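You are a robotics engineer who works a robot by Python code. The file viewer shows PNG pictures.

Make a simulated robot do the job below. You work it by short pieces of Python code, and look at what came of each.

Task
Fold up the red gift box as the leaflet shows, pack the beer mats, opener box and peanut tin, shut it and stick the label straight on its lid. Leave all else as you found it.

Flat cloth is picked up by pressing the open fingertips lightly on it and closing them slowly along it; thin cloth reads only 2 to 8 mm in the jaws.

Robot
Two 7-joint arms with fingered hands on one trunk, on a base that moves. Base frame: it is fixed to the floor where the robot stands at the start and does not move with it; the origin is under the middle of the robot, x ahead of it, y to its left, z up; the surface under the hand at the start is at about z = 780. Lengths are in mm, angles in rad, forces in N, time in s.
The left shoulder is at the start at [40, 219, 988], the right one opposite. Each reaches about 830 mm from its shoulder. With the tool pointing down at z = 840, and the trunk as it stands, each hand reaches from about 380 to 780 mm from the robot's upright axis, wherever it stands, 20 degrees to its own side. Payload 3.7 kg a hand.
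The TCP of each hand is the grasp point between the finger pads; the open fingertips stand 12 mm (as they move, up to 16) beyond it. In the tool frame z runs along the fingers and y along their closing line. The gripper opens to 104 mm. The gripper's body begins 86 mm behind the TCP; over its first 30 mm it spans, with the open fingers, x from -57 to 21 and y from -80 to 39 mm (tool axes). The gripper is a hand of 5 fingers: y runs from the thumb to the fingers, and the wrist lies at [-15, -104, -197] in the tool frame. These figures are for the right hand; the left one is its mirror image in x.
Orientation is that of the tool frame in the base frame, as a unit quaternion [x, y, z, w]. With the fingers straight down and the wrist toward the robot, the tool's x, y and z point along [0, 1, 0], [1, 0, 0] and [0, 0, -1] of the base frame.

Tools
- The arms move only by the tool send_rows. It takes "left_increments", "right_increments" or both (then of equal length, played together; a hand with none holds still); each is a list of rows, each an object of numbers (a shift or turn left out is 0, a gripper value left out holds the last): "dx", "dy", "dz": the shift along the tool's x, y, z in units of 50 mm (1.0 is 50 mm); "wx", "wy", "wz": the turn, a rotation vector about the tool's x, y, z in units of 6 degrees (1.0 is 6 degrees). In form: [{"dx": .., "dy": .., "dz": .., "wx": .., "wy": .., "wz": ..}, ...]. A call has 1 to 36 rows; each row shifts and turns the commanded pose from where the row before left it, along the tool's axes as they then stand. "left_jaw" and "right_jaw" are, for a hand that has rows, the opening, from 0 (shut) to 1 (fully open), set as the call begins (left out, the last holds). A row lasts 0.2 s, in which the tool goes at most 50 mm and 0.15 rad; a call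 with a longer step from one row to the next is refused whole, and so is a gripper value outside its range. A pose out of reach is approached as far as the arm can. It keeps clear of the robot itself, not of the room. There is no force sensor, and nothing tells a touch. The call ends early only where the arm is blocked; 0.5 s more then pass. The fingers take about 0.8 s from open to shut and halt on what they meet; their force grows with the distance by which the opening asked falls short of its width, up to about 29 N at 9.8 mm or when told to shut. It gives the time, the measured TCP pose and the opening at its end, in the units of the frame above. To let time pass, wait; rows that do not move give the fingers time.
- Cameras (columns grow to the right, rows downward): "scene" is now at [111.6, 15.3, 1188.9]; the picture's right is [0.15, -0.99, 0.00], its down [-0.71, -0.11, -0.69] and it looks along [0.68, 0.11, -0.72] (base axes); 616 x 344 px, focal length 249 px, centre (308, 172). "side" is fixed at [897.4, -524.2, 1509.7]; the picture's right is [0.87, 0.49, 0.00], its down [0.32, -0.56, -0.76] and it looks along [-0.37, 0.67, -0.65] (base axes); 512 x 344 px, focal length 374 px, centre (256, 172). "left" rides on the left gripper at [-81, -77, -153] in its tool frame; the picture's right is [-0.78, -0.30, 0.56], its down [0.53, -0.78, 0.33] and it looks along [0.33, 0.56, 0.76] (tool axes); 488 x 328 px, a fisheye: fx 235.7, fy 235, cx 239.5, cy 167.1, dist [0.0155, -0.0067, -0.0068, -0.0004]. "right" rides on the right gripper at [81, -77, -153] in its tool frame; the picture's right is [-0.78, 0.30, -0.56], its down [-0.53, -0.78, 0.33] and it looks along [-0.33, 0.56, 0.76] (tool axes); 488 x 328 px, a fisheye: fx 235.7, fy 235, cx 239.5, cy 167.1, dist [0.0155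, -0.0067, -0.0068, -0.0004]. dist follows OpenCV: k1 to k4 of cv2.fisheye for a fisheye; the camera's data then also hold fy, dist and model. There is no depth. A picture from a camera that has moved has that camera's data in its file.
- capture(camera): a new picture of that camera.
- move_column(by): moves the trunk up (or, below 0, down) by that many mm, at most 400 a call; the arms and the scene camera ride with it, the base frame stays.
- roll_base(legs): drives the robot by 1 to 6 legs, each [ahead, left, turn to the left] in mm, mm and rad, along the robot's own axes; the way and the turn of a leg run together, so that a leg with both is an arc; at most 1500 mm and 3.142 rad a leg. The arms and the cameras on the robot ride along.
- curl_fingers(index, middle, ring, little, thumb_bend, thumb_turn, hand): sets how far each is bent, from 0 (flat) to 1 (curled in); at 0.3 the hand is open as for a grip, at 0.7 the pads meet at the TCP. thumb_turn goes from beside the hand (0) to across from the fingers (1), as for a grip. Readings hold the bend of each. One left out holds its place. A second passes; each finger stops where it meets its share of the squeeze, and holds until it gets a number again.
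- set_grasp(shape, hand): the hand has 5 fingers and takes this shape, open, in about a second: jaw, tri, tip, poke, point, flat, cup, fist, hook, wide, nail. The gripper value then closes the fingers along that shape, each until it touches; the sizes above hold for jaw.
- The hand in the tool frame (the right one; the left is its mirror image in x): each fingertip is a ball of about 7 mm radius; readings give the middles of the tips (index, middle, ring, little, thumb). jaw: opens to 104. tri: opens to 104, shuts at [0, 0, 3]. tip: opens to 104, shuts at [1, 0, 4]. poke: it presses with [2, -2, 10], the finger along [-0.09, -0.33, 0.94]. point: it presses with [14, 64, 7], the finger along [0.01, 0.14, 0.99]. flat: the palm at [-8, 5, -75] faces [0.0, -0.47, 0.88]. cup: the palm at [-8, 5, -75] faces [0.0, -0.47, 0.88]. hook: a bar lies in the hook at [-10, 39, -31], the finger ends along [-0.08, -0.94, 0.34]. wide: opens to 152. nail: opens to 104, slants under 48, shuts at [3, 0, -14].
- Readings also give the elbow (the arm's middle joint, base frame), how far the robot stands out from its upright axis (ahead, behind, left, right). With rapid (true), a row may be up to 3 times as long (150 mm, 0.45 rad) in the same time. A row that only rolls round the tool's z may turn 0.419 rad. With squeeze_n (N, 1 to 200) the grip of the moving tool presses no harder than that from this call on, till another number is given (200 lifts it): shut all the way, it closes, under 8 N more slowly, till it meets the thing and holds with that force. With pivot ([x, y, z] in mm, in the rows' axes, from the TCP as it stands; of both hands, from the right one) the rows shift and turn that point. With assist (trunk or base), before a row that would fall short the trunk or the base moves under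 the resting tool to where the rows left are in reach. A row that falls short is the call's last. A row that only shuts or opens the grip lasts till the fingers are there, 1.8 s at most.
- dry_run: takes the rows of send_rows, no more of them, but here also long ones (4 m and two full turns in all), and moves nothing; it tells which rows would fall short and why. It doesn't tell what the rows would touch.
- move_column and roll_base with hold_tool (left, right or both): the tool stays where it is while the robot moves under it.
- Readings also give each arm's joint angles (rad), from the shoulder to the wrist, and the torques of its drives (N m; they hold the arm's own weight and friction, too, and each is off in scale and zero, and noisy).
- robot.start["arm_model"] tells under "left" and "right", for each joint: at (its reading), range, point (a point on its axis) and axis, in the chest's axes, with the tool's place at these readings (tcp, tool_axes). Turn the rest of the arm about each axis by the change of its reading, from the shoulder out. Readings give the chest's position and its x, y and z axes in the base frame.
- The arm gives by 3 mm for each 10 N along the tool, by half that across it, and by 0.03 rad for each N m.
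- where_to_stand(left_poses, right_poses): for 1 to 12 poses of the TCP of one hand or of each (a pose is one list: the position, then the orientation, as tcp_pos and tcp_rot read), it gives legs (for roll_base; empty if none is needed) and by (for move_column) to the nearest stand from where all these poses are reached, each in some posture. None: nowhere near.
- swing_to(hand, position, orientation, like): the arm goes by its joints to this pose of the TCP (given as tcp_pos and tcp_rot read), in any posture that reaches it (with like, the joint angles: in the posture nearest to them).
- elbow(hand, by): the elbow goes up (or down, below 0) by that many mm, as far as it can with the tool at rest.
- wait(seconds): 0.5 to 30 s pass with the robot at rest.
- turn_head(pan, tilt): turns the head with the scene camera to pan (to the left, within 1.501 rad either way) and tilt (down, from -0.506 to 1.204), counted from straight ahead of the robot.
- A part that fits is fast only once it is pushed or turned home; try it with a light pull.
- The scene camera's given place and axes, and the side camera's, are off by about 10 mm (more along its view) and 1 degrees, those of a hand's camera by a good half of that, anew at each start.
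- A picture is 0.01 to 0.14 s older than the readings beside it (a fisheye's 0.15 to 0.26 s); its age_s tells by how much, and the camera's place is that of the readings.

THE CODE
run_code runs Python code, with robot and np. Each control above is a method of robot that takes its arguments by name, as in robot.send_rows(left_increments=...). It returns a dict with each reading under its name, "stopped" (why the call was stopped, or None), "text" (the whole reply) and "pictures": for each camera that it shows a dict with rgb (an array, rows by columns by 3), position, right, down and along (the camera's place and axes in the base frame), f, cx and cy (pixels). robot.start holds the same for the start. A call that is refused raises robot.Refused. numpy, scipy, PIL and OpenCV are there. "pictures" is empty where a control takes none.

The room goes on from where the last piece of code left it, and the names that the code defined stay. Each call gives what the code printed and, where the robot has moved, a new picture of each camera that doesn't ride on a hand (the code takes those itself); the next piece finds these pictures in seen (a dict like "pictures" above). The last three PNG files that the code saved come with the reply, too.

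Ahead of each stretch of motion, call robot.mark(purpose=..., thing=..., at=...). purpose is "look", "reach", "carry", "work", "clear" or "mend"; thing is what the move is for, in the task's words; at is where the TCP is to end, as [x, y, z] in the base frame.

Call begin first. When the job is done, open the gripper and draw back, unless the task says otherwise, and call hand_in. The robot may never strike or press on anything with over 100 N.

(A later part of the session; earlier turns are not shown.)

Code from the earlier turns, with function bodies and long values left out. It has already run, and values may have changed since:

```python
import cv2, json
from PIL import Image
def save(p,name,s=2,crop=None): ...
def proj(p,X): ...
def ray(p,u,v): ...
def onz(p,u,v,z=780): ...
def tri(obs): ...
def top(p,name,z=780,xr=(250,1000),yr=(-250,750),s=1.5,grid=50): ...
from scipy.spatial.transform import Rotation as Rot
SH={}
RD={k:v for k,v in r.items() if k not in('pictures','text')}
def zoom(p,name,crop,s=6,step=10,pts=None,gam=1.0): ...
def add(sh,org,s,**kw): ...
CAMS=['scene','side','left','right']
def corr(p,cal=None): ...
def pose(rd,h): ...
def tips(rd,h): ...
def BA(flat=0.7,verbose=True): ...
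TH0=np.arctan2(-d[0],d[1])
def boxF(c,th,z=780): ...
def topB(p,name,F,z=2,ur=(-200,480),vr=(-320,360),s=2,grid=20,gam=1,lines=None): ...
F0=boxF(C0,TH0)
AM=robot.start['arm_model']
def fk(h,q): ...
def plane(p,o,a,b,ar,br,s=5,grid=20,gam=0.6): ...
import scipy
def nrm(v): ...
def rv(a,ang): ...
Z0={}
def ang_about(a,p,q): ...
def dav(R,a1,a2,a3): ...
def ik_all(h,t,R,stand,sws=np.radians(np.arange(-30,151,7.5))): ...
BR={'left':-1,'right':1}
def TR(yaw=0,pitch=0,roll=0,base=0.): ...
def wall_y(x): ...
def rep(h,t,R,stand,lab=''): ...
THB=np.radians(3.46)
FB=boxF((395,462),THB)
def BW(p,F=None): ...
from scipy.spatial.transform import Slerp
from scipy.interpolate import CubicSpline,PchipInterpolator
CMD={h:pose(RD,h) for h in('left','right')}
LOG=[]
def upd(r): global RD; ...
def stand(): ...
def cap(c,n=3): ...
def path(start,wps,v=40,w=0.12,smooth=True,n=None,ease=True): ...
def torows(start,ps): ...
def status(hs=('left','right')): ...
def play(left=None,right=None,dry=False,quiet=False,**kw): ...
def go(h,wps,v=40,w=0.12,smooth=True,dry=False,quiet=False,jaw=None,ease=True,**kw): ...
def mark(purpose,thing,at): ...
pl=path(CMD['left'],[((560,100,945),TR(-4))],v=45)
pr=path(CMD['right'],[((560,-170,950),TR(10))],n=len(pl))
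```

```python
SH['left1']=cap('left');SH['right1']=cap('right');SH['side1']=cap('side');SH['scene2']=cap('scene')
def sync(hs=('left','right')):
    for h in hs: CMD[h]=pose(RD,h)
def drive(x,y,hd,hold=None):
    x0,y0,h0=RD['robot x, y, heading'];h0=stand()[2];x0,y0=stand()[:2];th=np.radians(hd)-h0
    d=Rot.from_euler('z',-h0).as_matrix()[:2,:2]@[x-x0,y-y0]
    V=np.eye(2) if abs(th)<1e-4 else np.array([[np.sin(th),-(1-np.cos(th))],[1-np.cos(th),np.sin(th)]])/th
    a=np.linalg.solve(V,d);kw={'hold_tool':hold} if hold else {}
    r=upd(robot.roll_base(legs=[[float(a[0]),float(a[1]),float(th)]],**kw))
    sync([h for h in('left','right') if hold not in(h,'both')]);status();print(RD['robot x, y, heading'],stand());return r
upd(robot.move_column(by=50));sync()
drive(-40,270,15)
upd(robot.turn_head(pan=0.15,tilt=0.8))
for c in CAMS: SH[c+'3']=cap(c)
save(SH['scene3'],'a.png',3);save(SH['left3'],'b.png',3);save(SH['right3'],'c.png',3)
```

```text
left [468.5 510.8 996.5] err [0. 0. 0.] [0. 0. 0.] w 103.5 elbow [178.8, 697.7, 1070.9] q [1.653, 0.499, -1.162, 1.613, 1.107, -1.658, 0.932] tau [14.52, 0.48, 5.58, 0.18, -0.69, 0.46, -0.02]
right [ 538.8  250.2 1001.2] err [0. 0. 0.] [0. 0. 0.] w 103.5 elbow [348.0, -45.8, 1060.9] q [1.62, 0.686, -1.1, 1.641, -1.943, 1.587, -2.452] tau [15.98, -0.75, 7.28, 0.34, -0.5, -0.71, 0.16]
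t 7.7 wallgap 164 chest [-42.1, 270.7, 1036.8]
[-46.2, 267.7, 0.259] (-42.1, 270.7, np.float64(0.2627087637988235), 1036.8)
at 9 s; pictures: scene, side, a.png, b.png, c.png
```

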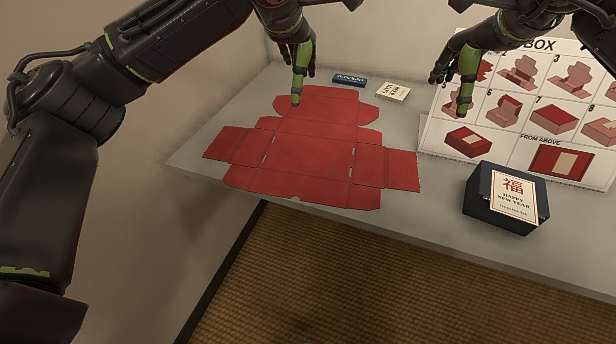

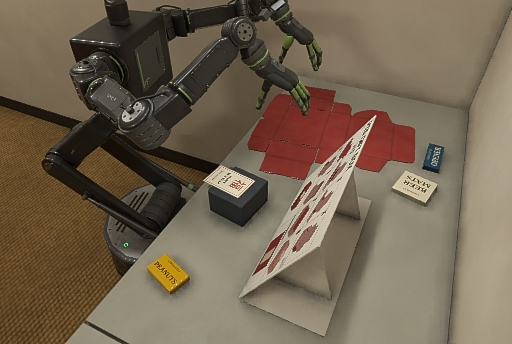

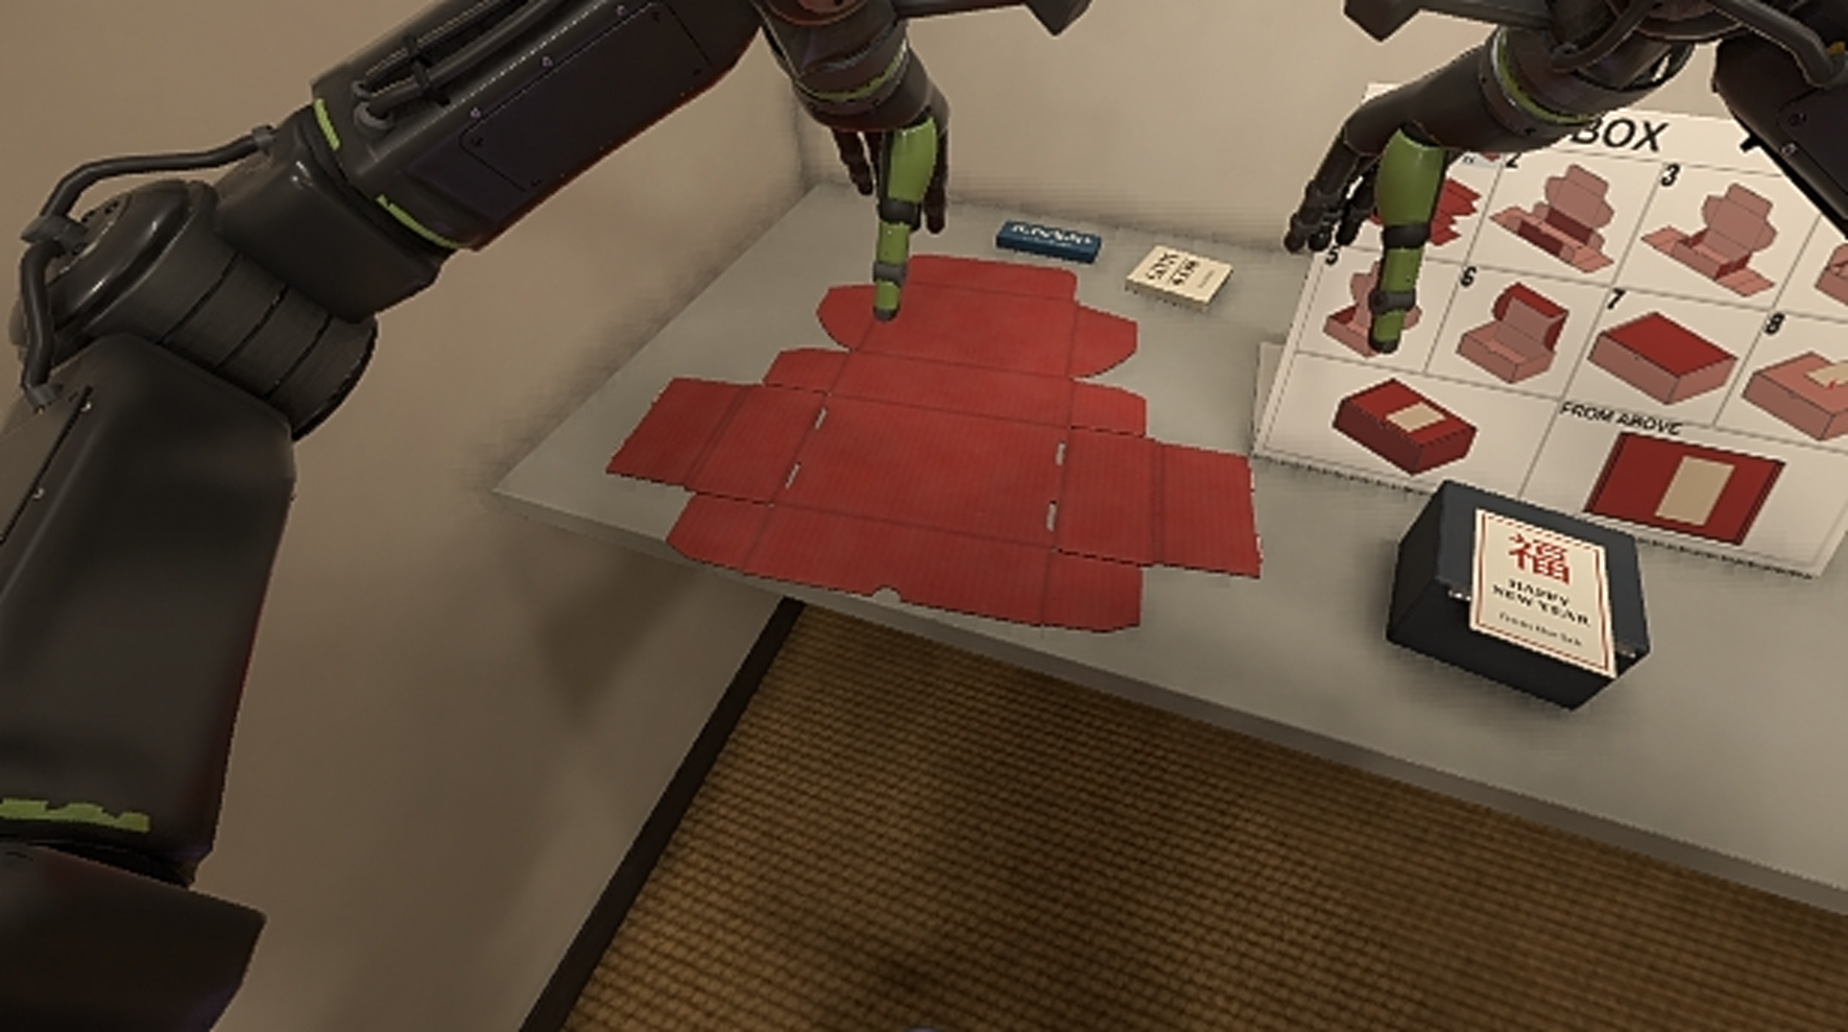

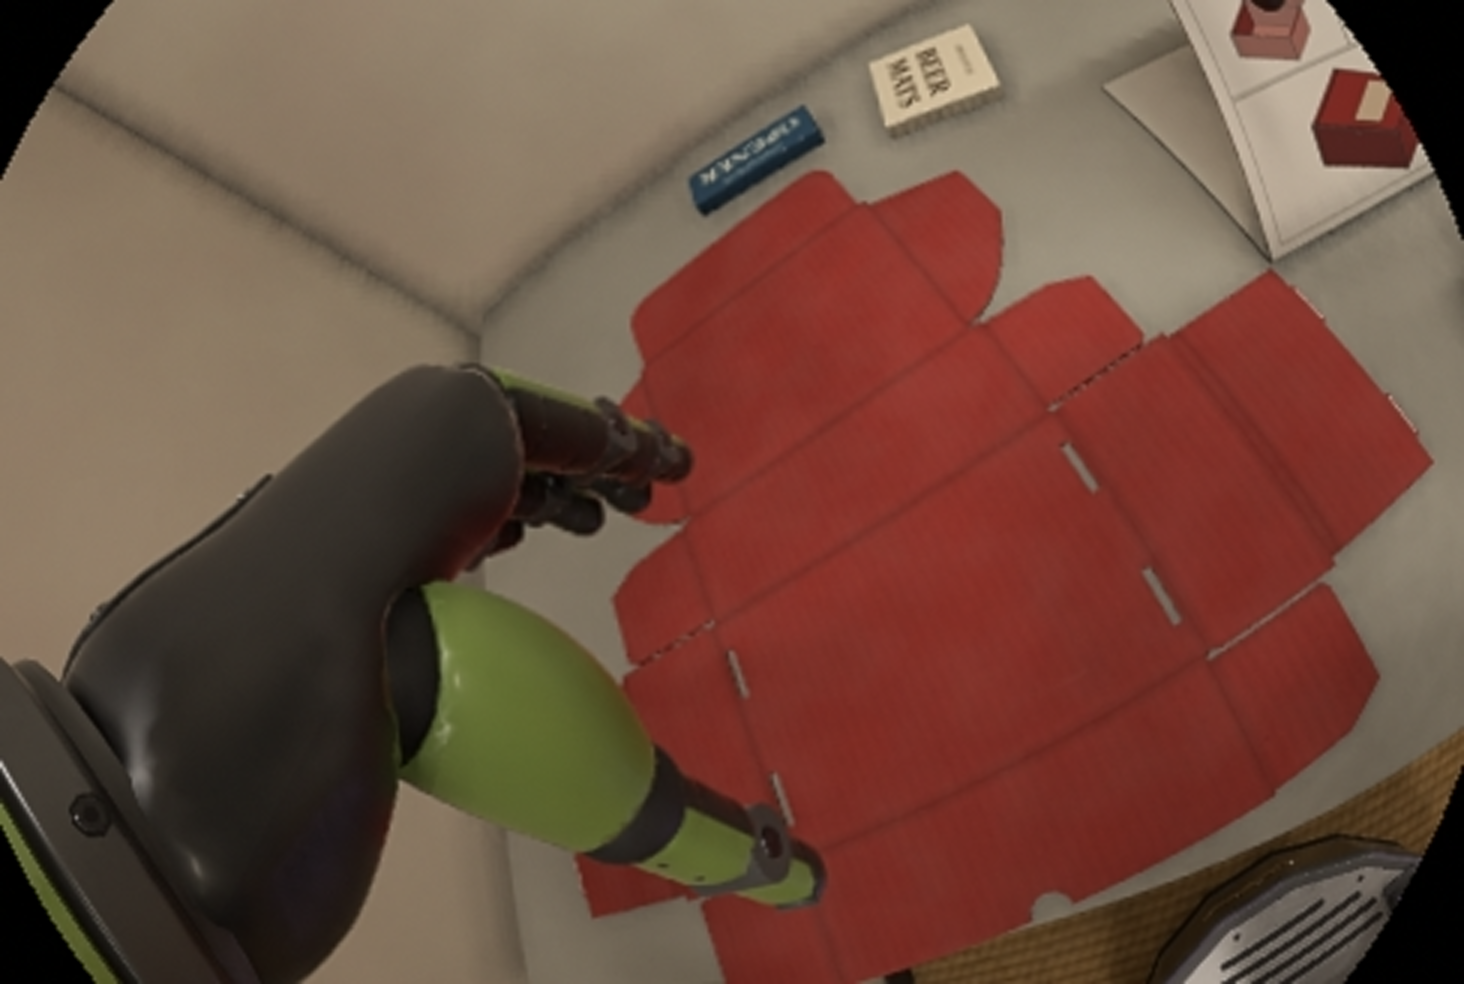

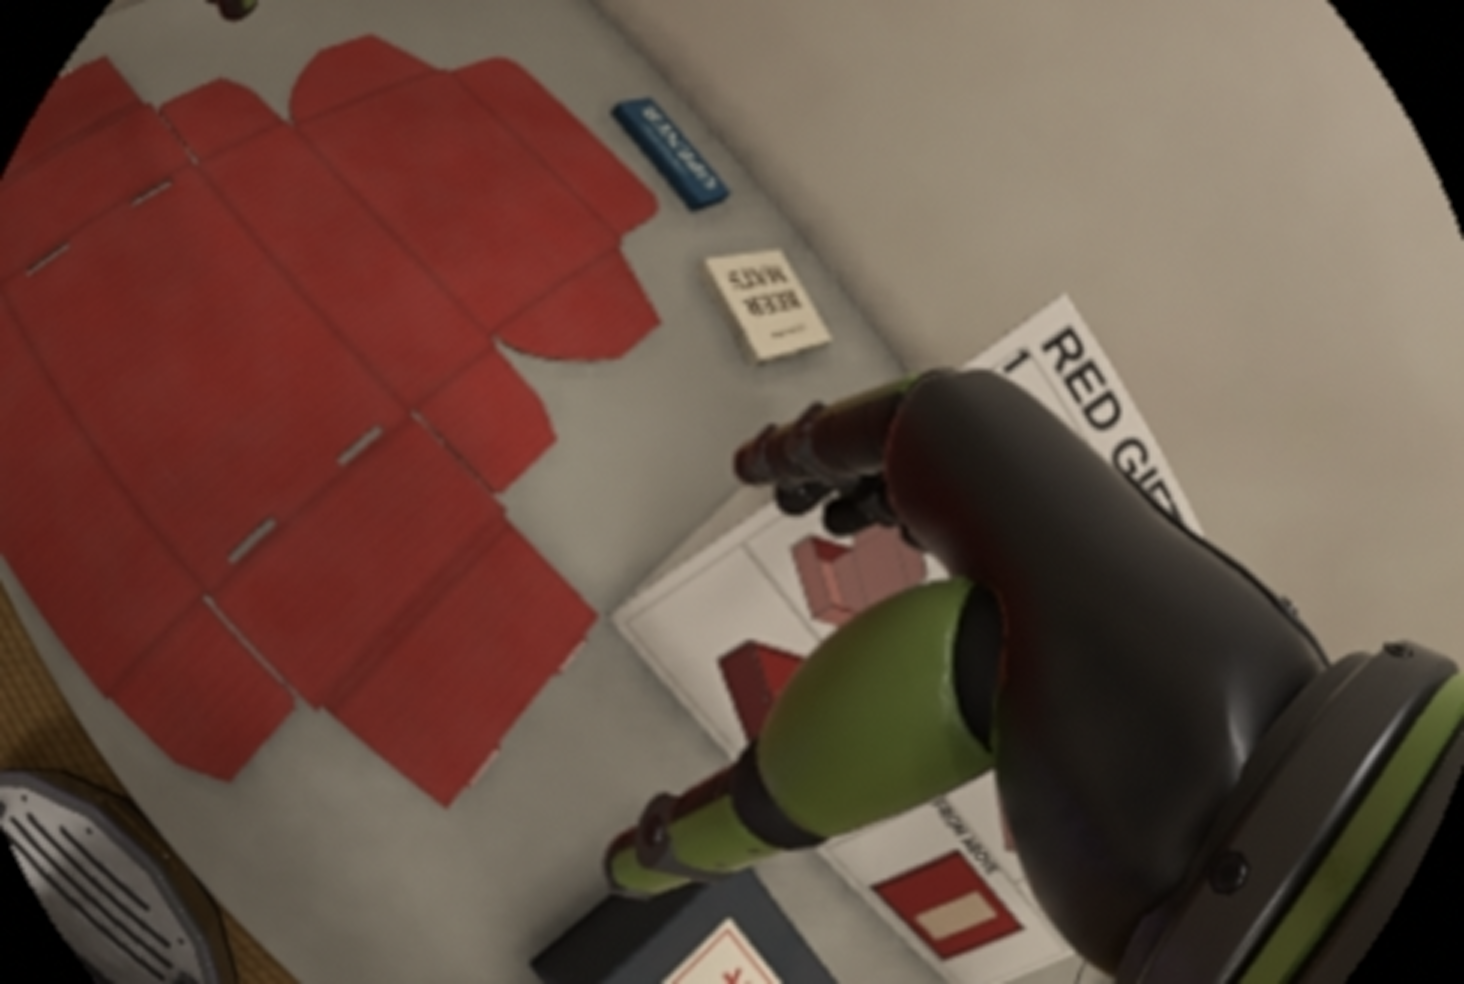

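```python
add('scene3',(0,0),3,RIb=(1249,457),RIf=(1259,577),LIf=(607,471),LIb=(675,377),RDu=(1137,322),RBE=(1145,398),RFE=(1139,626),sRb=(1060,454),sRf=(1051,517),sLb=(820,418),sLf=(792,477),lTL=(1476,508),lTR=(1604,546),lBR=(1616,678),lBL=(1469,627),fBL=(1253,455),fBR=(1813,575),mNL=(1126,279),mNR=(1208,301),mFR=(1232,264),mFL=(1157,247),aTL=(1619,433),aTR=(1785,461),aBR=(1744,543),aBL=(1584,511),tFL=(495,490),T_left_4=(886,310),T_right_4=(1385,340))
add('left3',(0,0),3,RIb=(1270,268),RIf=(1433,462),LIf=(592,917),RDu=(958,170),RBE=(1089,275),RFE=(1380,677),sRb=(1080,467),sRf=(1162,596),sLb=(738,674),sLf=(783,798),mNL=(887,127),mNR=(999,82),mFR=(970,25),mFL=(868,63),fBL=(1272,258))
add('right3',(0,0),3,RIb=(598,616),RIf=(447,808),LIb=(106,57),RDu=(661,322),RBE=(556,438),RFE=(231,782),sRb=(360,446),sRf=(252,541),sLb=(152,193),sLf=(47,260),mNL=(705,259),mNR=(759,360),mFR=(831,340),mFL=(779,250),fBL=(611,617),fTL=(1066,293),lTL=(729,919))
PT=BA(flat=0.5)
```

```text
scene0 T_left_4 [ 1.2 -0.4]
scene0 T_left_0 [-1.2 -0.1]
scene1 T_left_4 [0.9 0.5]
left0 T_left_4 [-2.7 -2.4]
right0 fBR [-0.5 -1.2]
right0 fBL [ 1.5 -1.6]
right0 T_right_4 [ 2.8 -2.4]
right0 T_right_0 [-0.   1.7]
scene3 fBR [1.2 0.4]
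scene3 mFR [0.2 1.1]
cost 61.49884660414524 zt 780.7023180434687
scene [-9.9  3.5 -4.8] [-1.22  0.14  0.16]
side [ 0.7  0.4 -3. ] [-0.61  0.14  0.21]
left [ 2.2 -3.5 15. ] [-0.71 -0.02  0.22]
right [ 1.8 -5.6  5.4] [-0.42 -0.42 -0.07]
LIb [521.8 799.3 780.7]
LIf [383.6 772.  780.7]
RBE [674.9 352.8 780.6]
RDu [806.2 390.  780.7]
RFE [408.2 299.8 780.7]
RIb [628.1 251.3 780.7]
RIf [489.3 224.2 780.7]
aBL [651.1  -7.9 796. ]
aBR [ 656.2 -113.6  799.1]
aTL [687.2  -6.4 850.8]
aTR [ 692.1 -112.6  853.6]
fBL [630.9 247.  783.7]
fBR [ 655.9 -169.2  786. ]
fTL [ 779.1  258.  1045.3]
fTR [ 806.7 -161.  1045.8]
lBL [429.8 115.9 855. ]
lBR [424.3  38.5 854. ]
lTL [543.  105.6 855.8]
lTR [536.   29.2 856.3]
mFL [967.8 403.7 792.4]
mFR [951.  310.5 792.4]
mNL [875.2 419.4 792.2]
mNR [857.2 326.4 793.8]
sLb [523.1 632.1 780.7]
sLf [443.6 616.  780.8]
sRb [566.2 407.4 780.8]
sRf [487.2 392.  780.7]
tFL [327.4 847.7 778.5]
at 9 s; pictures: none, as the robot has not moved
```

```python
HU,HV=76.5,120.3
def mir(P_,s): return [(a,b*s) for a,b in P_]
PAN={'bot':(None,None,None,[(-HU,-HV),(HU,-HV),(HU,HV),(-HU,HV)]),
'F':('bot',(-HU,0),(-1,0),[(-HU,-117),(-153,-117),(-153,117),(-HU,117)]),
'B':('bot',(HU,0),(1,0),[(HU,-117),(153,-117),(153,117),(HU,117)]),
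'L':('B',(153,0),(1,0),[(153,-110),(303,-110),(303,110),(153,110)]),
'T':('L',(303,0),(1,0),[(303,-107),(358,-104),(369,-98),(373,-87),(373,87),(369,98),(358,104),(303,107)])}
for s,n in((1,'l'),(-1,'r')):
    PAN['eF'+n]=('F',(0,117*s),(0,s),mir([(-79,117),(-80,190),(-136,190),(-148,166),(-150,117)],s))
    PAN['eB'+n]=('B',(0,117*s),(0,s),mir([(79,117),(80,190),(136,190),(148,166),(150,117)],s))
    PAN['D'+n]=('L',(0,110*s),(0,s),mir([(156,110),(160,130),(176,150),(198,167),(228,179),(272,179),(295,110)],s))
    PAN['O'+n]=('bot',(0,HV*s),(0,s),mir([(-76.5,HV),(-76.5,198),(76.5,198),(76.5,HV)],s))
    PAN['S'+n]=('O'+n,(0,198*s),(0,s),mir([(-74,198),(-74,204),(74,204),(74,198)],s))
    PAN['I'+n]=('S'+n,(0,204*s),(0,s),mir([(-74,204),(-71,279),(71,279),(74,204)],s))
def panT(st):
    R=Rot.from_euler('ZYX',np.radians([st['th'],-st.get('pitch',0),st.get('roll',0)])).as_matrix()
    T={'bot':(R,np.array([st['x'],st['y'],st.get('z',780.7)]))}
    for n,(par,pt,d,poly) in PAN.items():
        if par is None: continue
        a=np.cross([d[0],d[1],0],[0,0,1]);Q=Rot.from_rotvec(a*np.radians(st.get(n,0))).as_matrix();p=np.array([pt[0],pt[1],0.])
        Rp,tp=T[par];T[n]=(Rp@Q,tp+Rp@(p-Q@p))
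    return T
def pp(st,n,uv,off=0,T=None):
    R,t=(T or panT(st))[n];return R@np.array([uv[0],uv[1],off],float)+t
def polys(st):
    T=panT(st);return {n:np.array([pp(st,n,q,0,T) for q in PAN[n][3]]) for n in PAN}
def hand_caps(h,t,R,tp):
    """capsules (a,b,r,name) of a hand; tp = 5 fingertips in the tool frame"""
    m=1 if h=='right' else -1;tp=np.array(tp,float);cs=[]
    K=np.array([[12*m,29,-76],[-9*m,31,-77],[-29*m,27,-78],[-47*m,17,-83]],float);Ls=[88,90,88,76]
    for i in range(4):
        ch=tp[i]-K[i];d=np.linalg.norm(ch);L=max(Ls[i],d+0.5);n_=nrm(np.array([0,ch[2],-ch[1]]))
        mid=K[i]+ch*0.52+n_*np.sqrt(L*L-d*d)/2*0.85
        cs+=[(K[i],mid,10,'p%d'%i),(mid,tp[i],7.5,'f%d'%i)]
    B=np.array([2*m,-22,-90.]);ch=tp[4]-B;d=np.linalg.norm(ch);L=max(100.5,d+0.5)
    mid=B+ch*0.5+np.array([0,-1,0])*np.sqrt(L*L-d*d)/2*0.9
    cs+=[(B,mid,17,'pt'),(mid,tp[4],8.5,'ft')]
    for x in(8,-15,-40): cs.append((np.array([x*m,24,-79.]),np.array([(x*0.6-6)*m,-45,-117.]),17,'palm'))
    cs.append((np.array([-15*m,-62,-141.]),np.array([-15*m,-104,-197.]),43,'wrist'))
    cs.append((np.array([30*m,-77,-160.]),np.array([88*m,-84,-166.]),20,'cam'))
    return [(t+R@a,t+R@b,r,n) for a,b,r,n in cs]
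def edge_x(y): return 386.5-0.0605*y
def over(p,name,st=None,s=3,crop=None,hands=(),gam=0.8,pts=None,col=(0,255,0),only=None):
    crop=crop or (0,0,p['rgb'].shape[1],p['rgb'].shape[0]);im=zoom(p,None,crop,s,0,gam=gam);c=corr(p)
    def line(a,b,col):
        X=np.linspace(a,b,12)
        if ((X-c['position'])@c['along']).min()<-20 or (c.get('model') is None and ((X-c['position'])@c['along']).min()<20): return
        uv=(proj(c,X)-crop[:2]+0.5)*s-0.5;cv2.polylines(im,[np.round(uv*8).astype(np.int32)],False,col,1,cv2.LINE_AA,3)
    if st:
        for n,Pn in polys(st).items():
            if only and n not in only: continue
            for i in range(len(Pn)): line(Pn[i],Pn[(i+1)%len(Pn)],col)
        for y in range(0,800,100): line([edge_x(y),y,779],[edge_x(y+100),y+100,779],(0,200,255))
    for h in hands:
        for a,b,r_,n in hand_caps(h,*pose(p['rd'],h),p['rd'][h+'_fingertips']): line(a,b,(255,255,0))
    if pts is not None:
        for X in pts:
            uv=(proj(c,X)-crop[:2]+0.5)*s-0.5;cv2.drawMarker(im,(int(uv[0]),int(uv[1])),(0,255,255),cv2.MARKER_CROSS,10,1)
    if name: Image.fromarray(im).save(name)
    return im
C0=(PT['sLb']+PT['sLf']+PT['sRb']+PT['sRf'])/4
ST=dict(x=C0[0],y=C0[1],th=10.87);F0=boxF(C0,np.radians(10.87))
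over(SH['scene3'],'a.png',ST,4,(140,0,560,240),hands=('left','right'));over(SH['left3'],'b.png',ST,3,hands=('left',));over(SH['side3'],'c.png',ST,5,(150,0,460,240),hands=('left','right'))
```

```text
at 9 s; pictures: a.png, b.png, c.png
```

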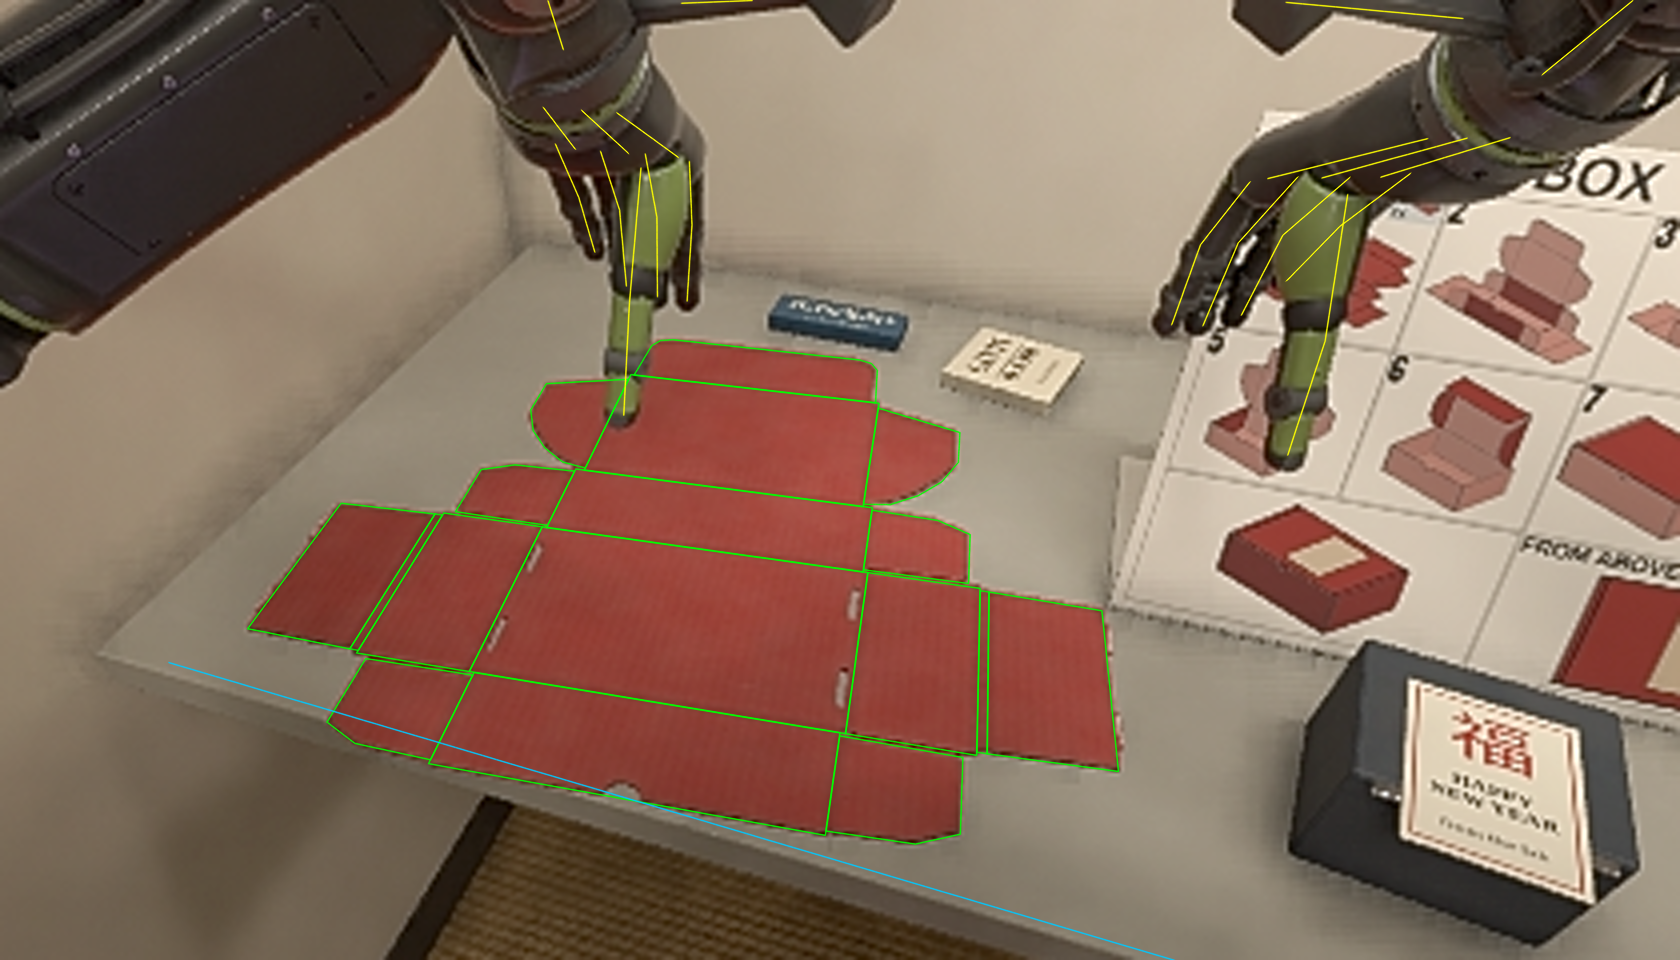

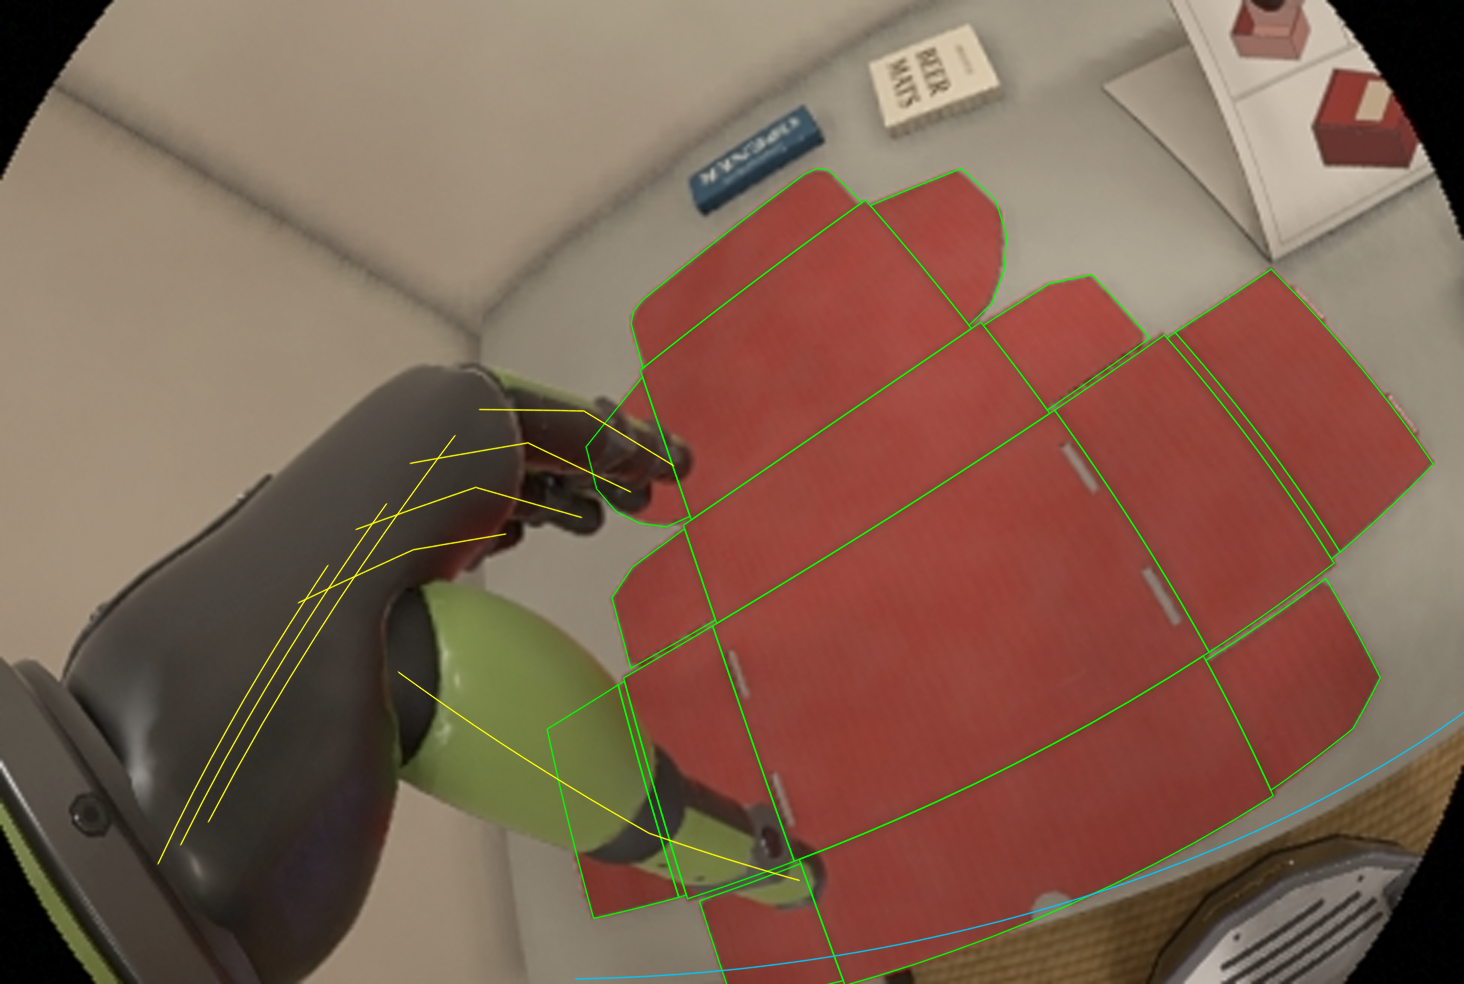

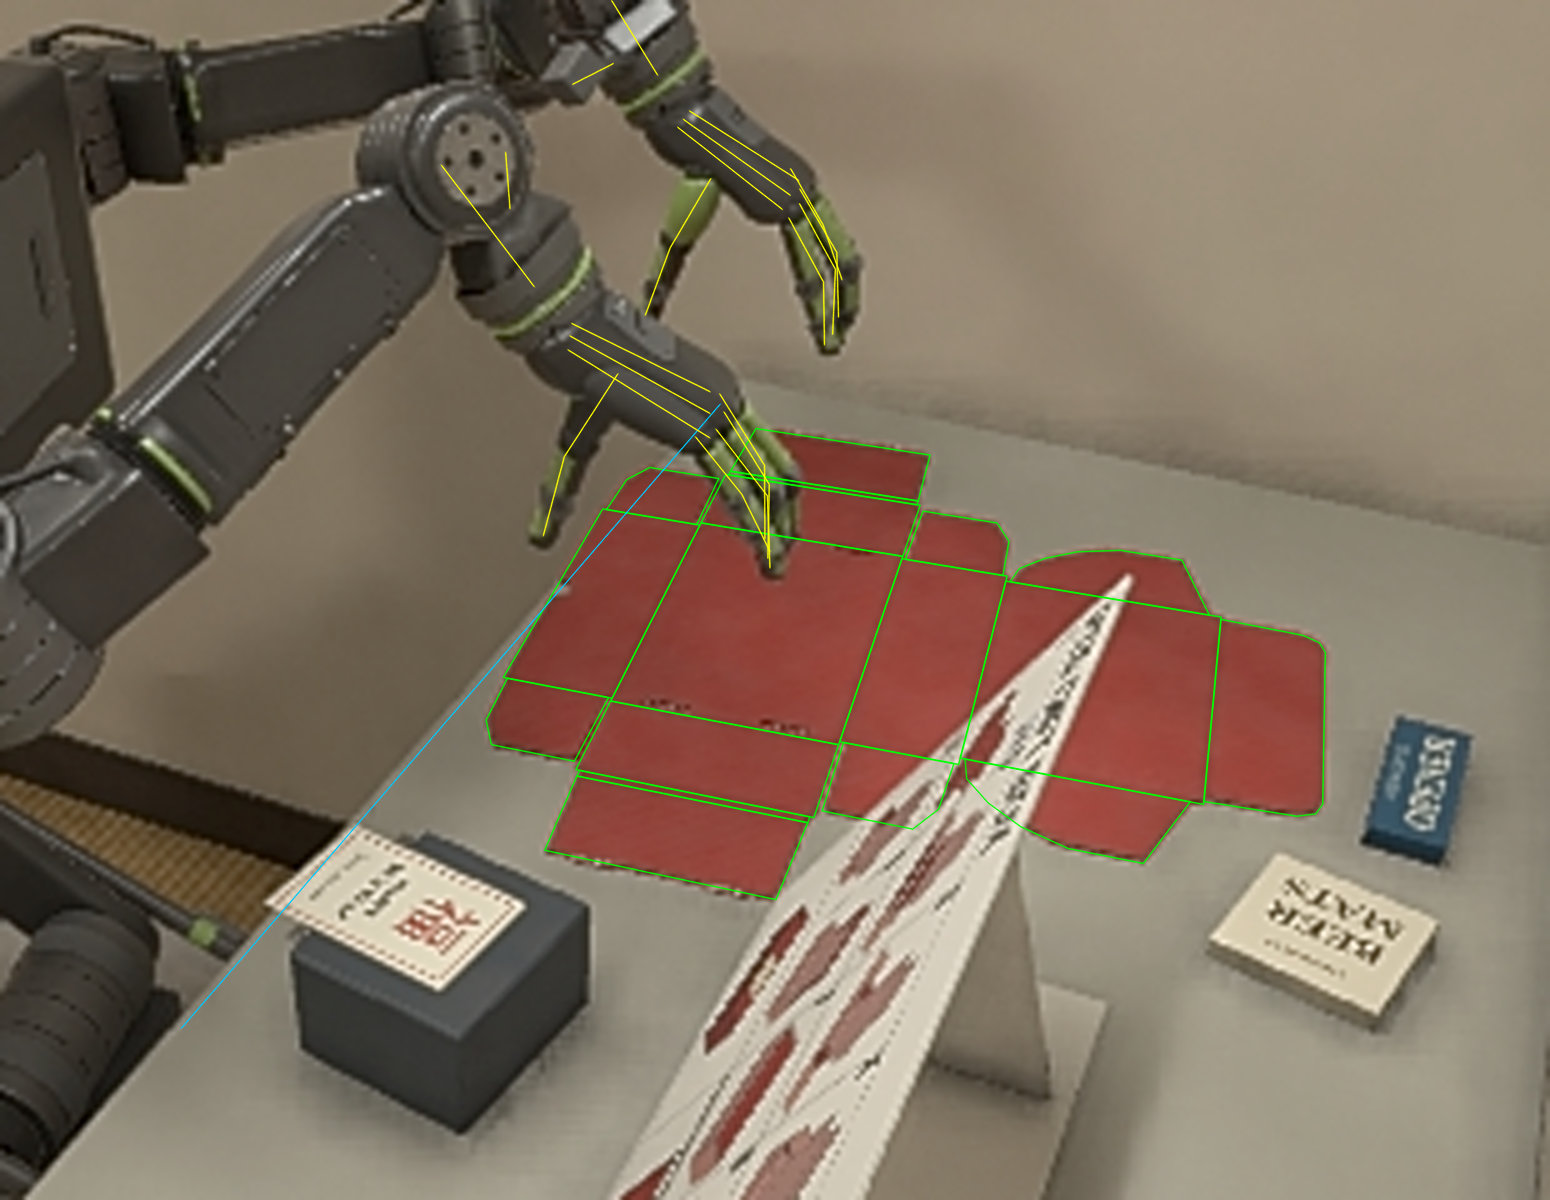

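```python
s3=corr(SH['scene3']);E=[onz(s3,140+100/4-.4,655/4-.4,779),onz(s3,1848/3-.4,885/3-.4,779),onz(corr(SH['left0']),120+1700/5-.4,30+548/5-.4,779),onz(corr(SH['left0']),120+705/5-.4,30+1232/5-.4,779),onz(corr(SH['left3']),1464/3-.4,722/3-.4,779),onz(corr(SH['side3']),150+30/5-.4,1197/5-.4,779)]
E=np.array(E);print(np.round(E));k=np.polyfit(E[:,1],E[:,0],1);print(k)
sync()
mark('reach','red gift box',BW([-5,0,13],F0))
go('left',[(BW([-5,0,60],F0),TR(0,0,0,np.radians(10.87))),(BW([-5,0,19],F0),TR(0,0,0,np.radians(10.87)))],v=40)
print(np.round(tips(RD,'left'),1))
```

```text
[[ 325.  846.  779.]
 [ 391. -114.  779.]
 [ 382.   16.  779.]
 [ 359.  417.  779.]
 [ 366.  259.  779.]
 [ 392. -130.  779.]]
[-6.69882822e-02  3.83836384e+02]
left [502.  510.2 798.7] err [ 1.9 -0.7 -0.3] [-0.1  0.2 -0.2] w 103.5 elbow [174.4, 691.9, 966.6] q [1.299, 0.496, -1.314, 1.578, 0.799, -1.325, 0.995] tau [15.58, 0.13, 6.05, 1.43, -0.65, 0.43, -0.03]
t 11.0 wallgap 170 chest [-38.8, 268.9, 1038.8]
[[559.7 515.1 794.9]
 [558.5 531.8 794.6]
 [555.4 548.5 798.7]
 [549.9 563.5 816.5]
 [443.7 498.4 796.3]]
at 11 s; pictures: scene, side
```

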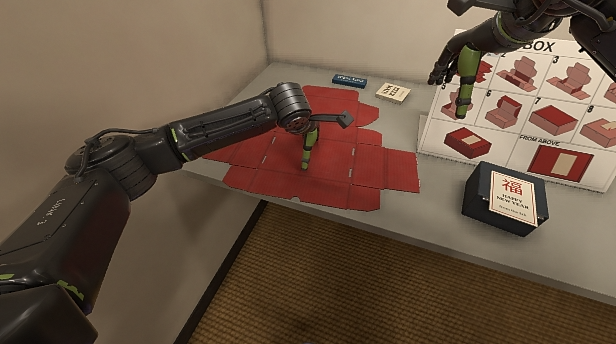

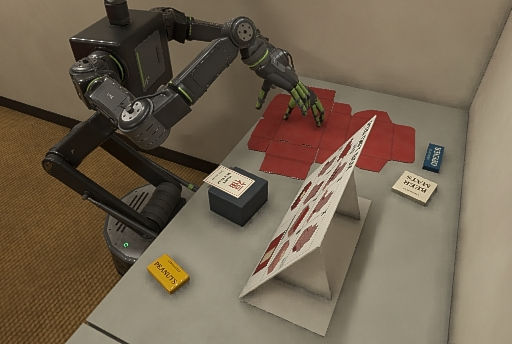

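```python
def edge_x(y): return 383.8-0.067*y
def jac(h,rd):
    t,R,pts,axs=fk(h,rd[h+'_joint angles']);Rb=np.array(rd['chest axes']).T
    return Rb@np.cross(axs,(t-pts)/1000).T,Rb@axs.T
def force(h,rd0,rd1=None):
    rd1=rd1 or RD;Jv,Jw=jac(h,rd1);dt=np.array(rd1[h+'_joint torques'])-rd0[h+'_joint torques'];W=1/np.array([0.5,0.4,0.3,0.3,0.08,0.08,0.05])
    return np.round(-np.linalg.lstsq(Jv.T*W[:,None],dt*W,rcond=None)[0],1)
def nudge(h,d,v=20,**kw): return go(h,[(CMD[h][0]+np.array(d,float),CMD[h][1])],v=v,**kw)
ref=RD
for dz in(-5,-2.5,-2):
    nudge('left',[0,0,dz],quiet=True);print(dz,RD['left_tcp_pos'],np.round(CMD['left'][0],1),force('left',ref),RD['left_fingertips'][0],RD['left_fingertips'][4],RD['left_joint torques'])
    if force('left',ref)[2]>5: break
```

```text
-5 [502.0, 508.6, 795.2] [500.1 510.9 794. ] [-0.4 -0.4  0.6] [-5.9, 57.6, 3.6] [-0.7, -59.5, 2.7] [15.18, 0.77, 5.57, 1.79, -0.78, 0.35, 0.03]
-2.5 [501.0, 509.0, 794.3] [500.1 510.9 791.5] [-1.  -0.4  4.3] [-5.9, 57.6, 3.6] [-0.7, -59.5, 2.7] [13.1, 1.32, 4.47, 1.32, -0.53, 0.23, 0.03]
-2 [501.3, 509.1, 793.9] [500.1 510.9 789.5] [-0.6 -0.1  6.5] [-5.9, 57.6, 3.6] [-0.7, -59.5, 2.7] [12.0, 1.37, 3.62, 1.06, -0.23, 0.07, 0.05]
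at 12 s; pictures: scene, side
```

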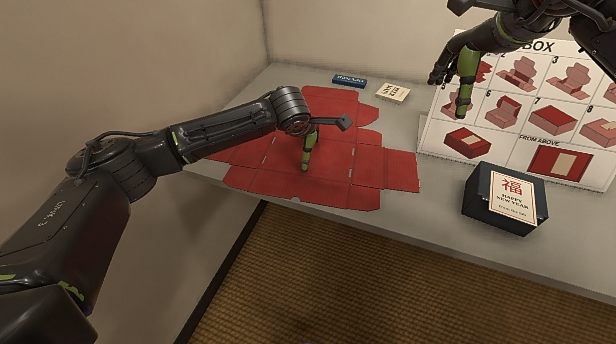

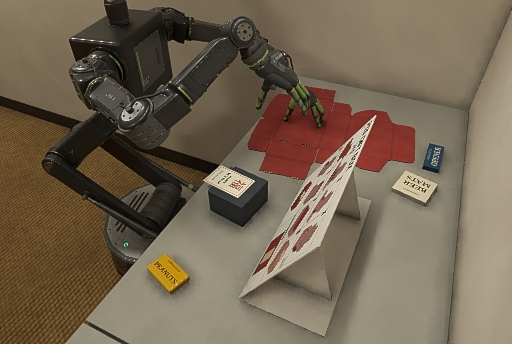

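```python
THB=np.radians(3.8);FB=boxF((384,462),THB)
tgt=BW([-5,0,9.5]);mark('work','red gift box',tgt)
nudge('left',[-45,-6,0],v=15);print(force('left',ref))
p=cap('right');ST2=dict(ST,x=ST['x']-45,y=ST['y']-6)
over(p,'a.png',ST2,3);over(cap('scene'),'b.png',ST2,4,(140,0,560,240))
```

```text
left [458.6 504.3 791.1] err [ 3.5 -0.6  1.6] [-0.1 -0.8 -0.3] w 99.4 elbow [149.9, 715.6, 964.9] q [1.276, 0.592, -1.339, 1.792, 0.759, -1.37, 1.11] tau [11.3, 1.02, 3.82, 1.21, 0.34, -0.26, -0.09]
t 13.8 wallgap 144 chest [-41.3, 269.6, 1036.6]
[ 3.  -0.1  5.7]
at 14 s; pictures: scene, side, a.png, b.png
```

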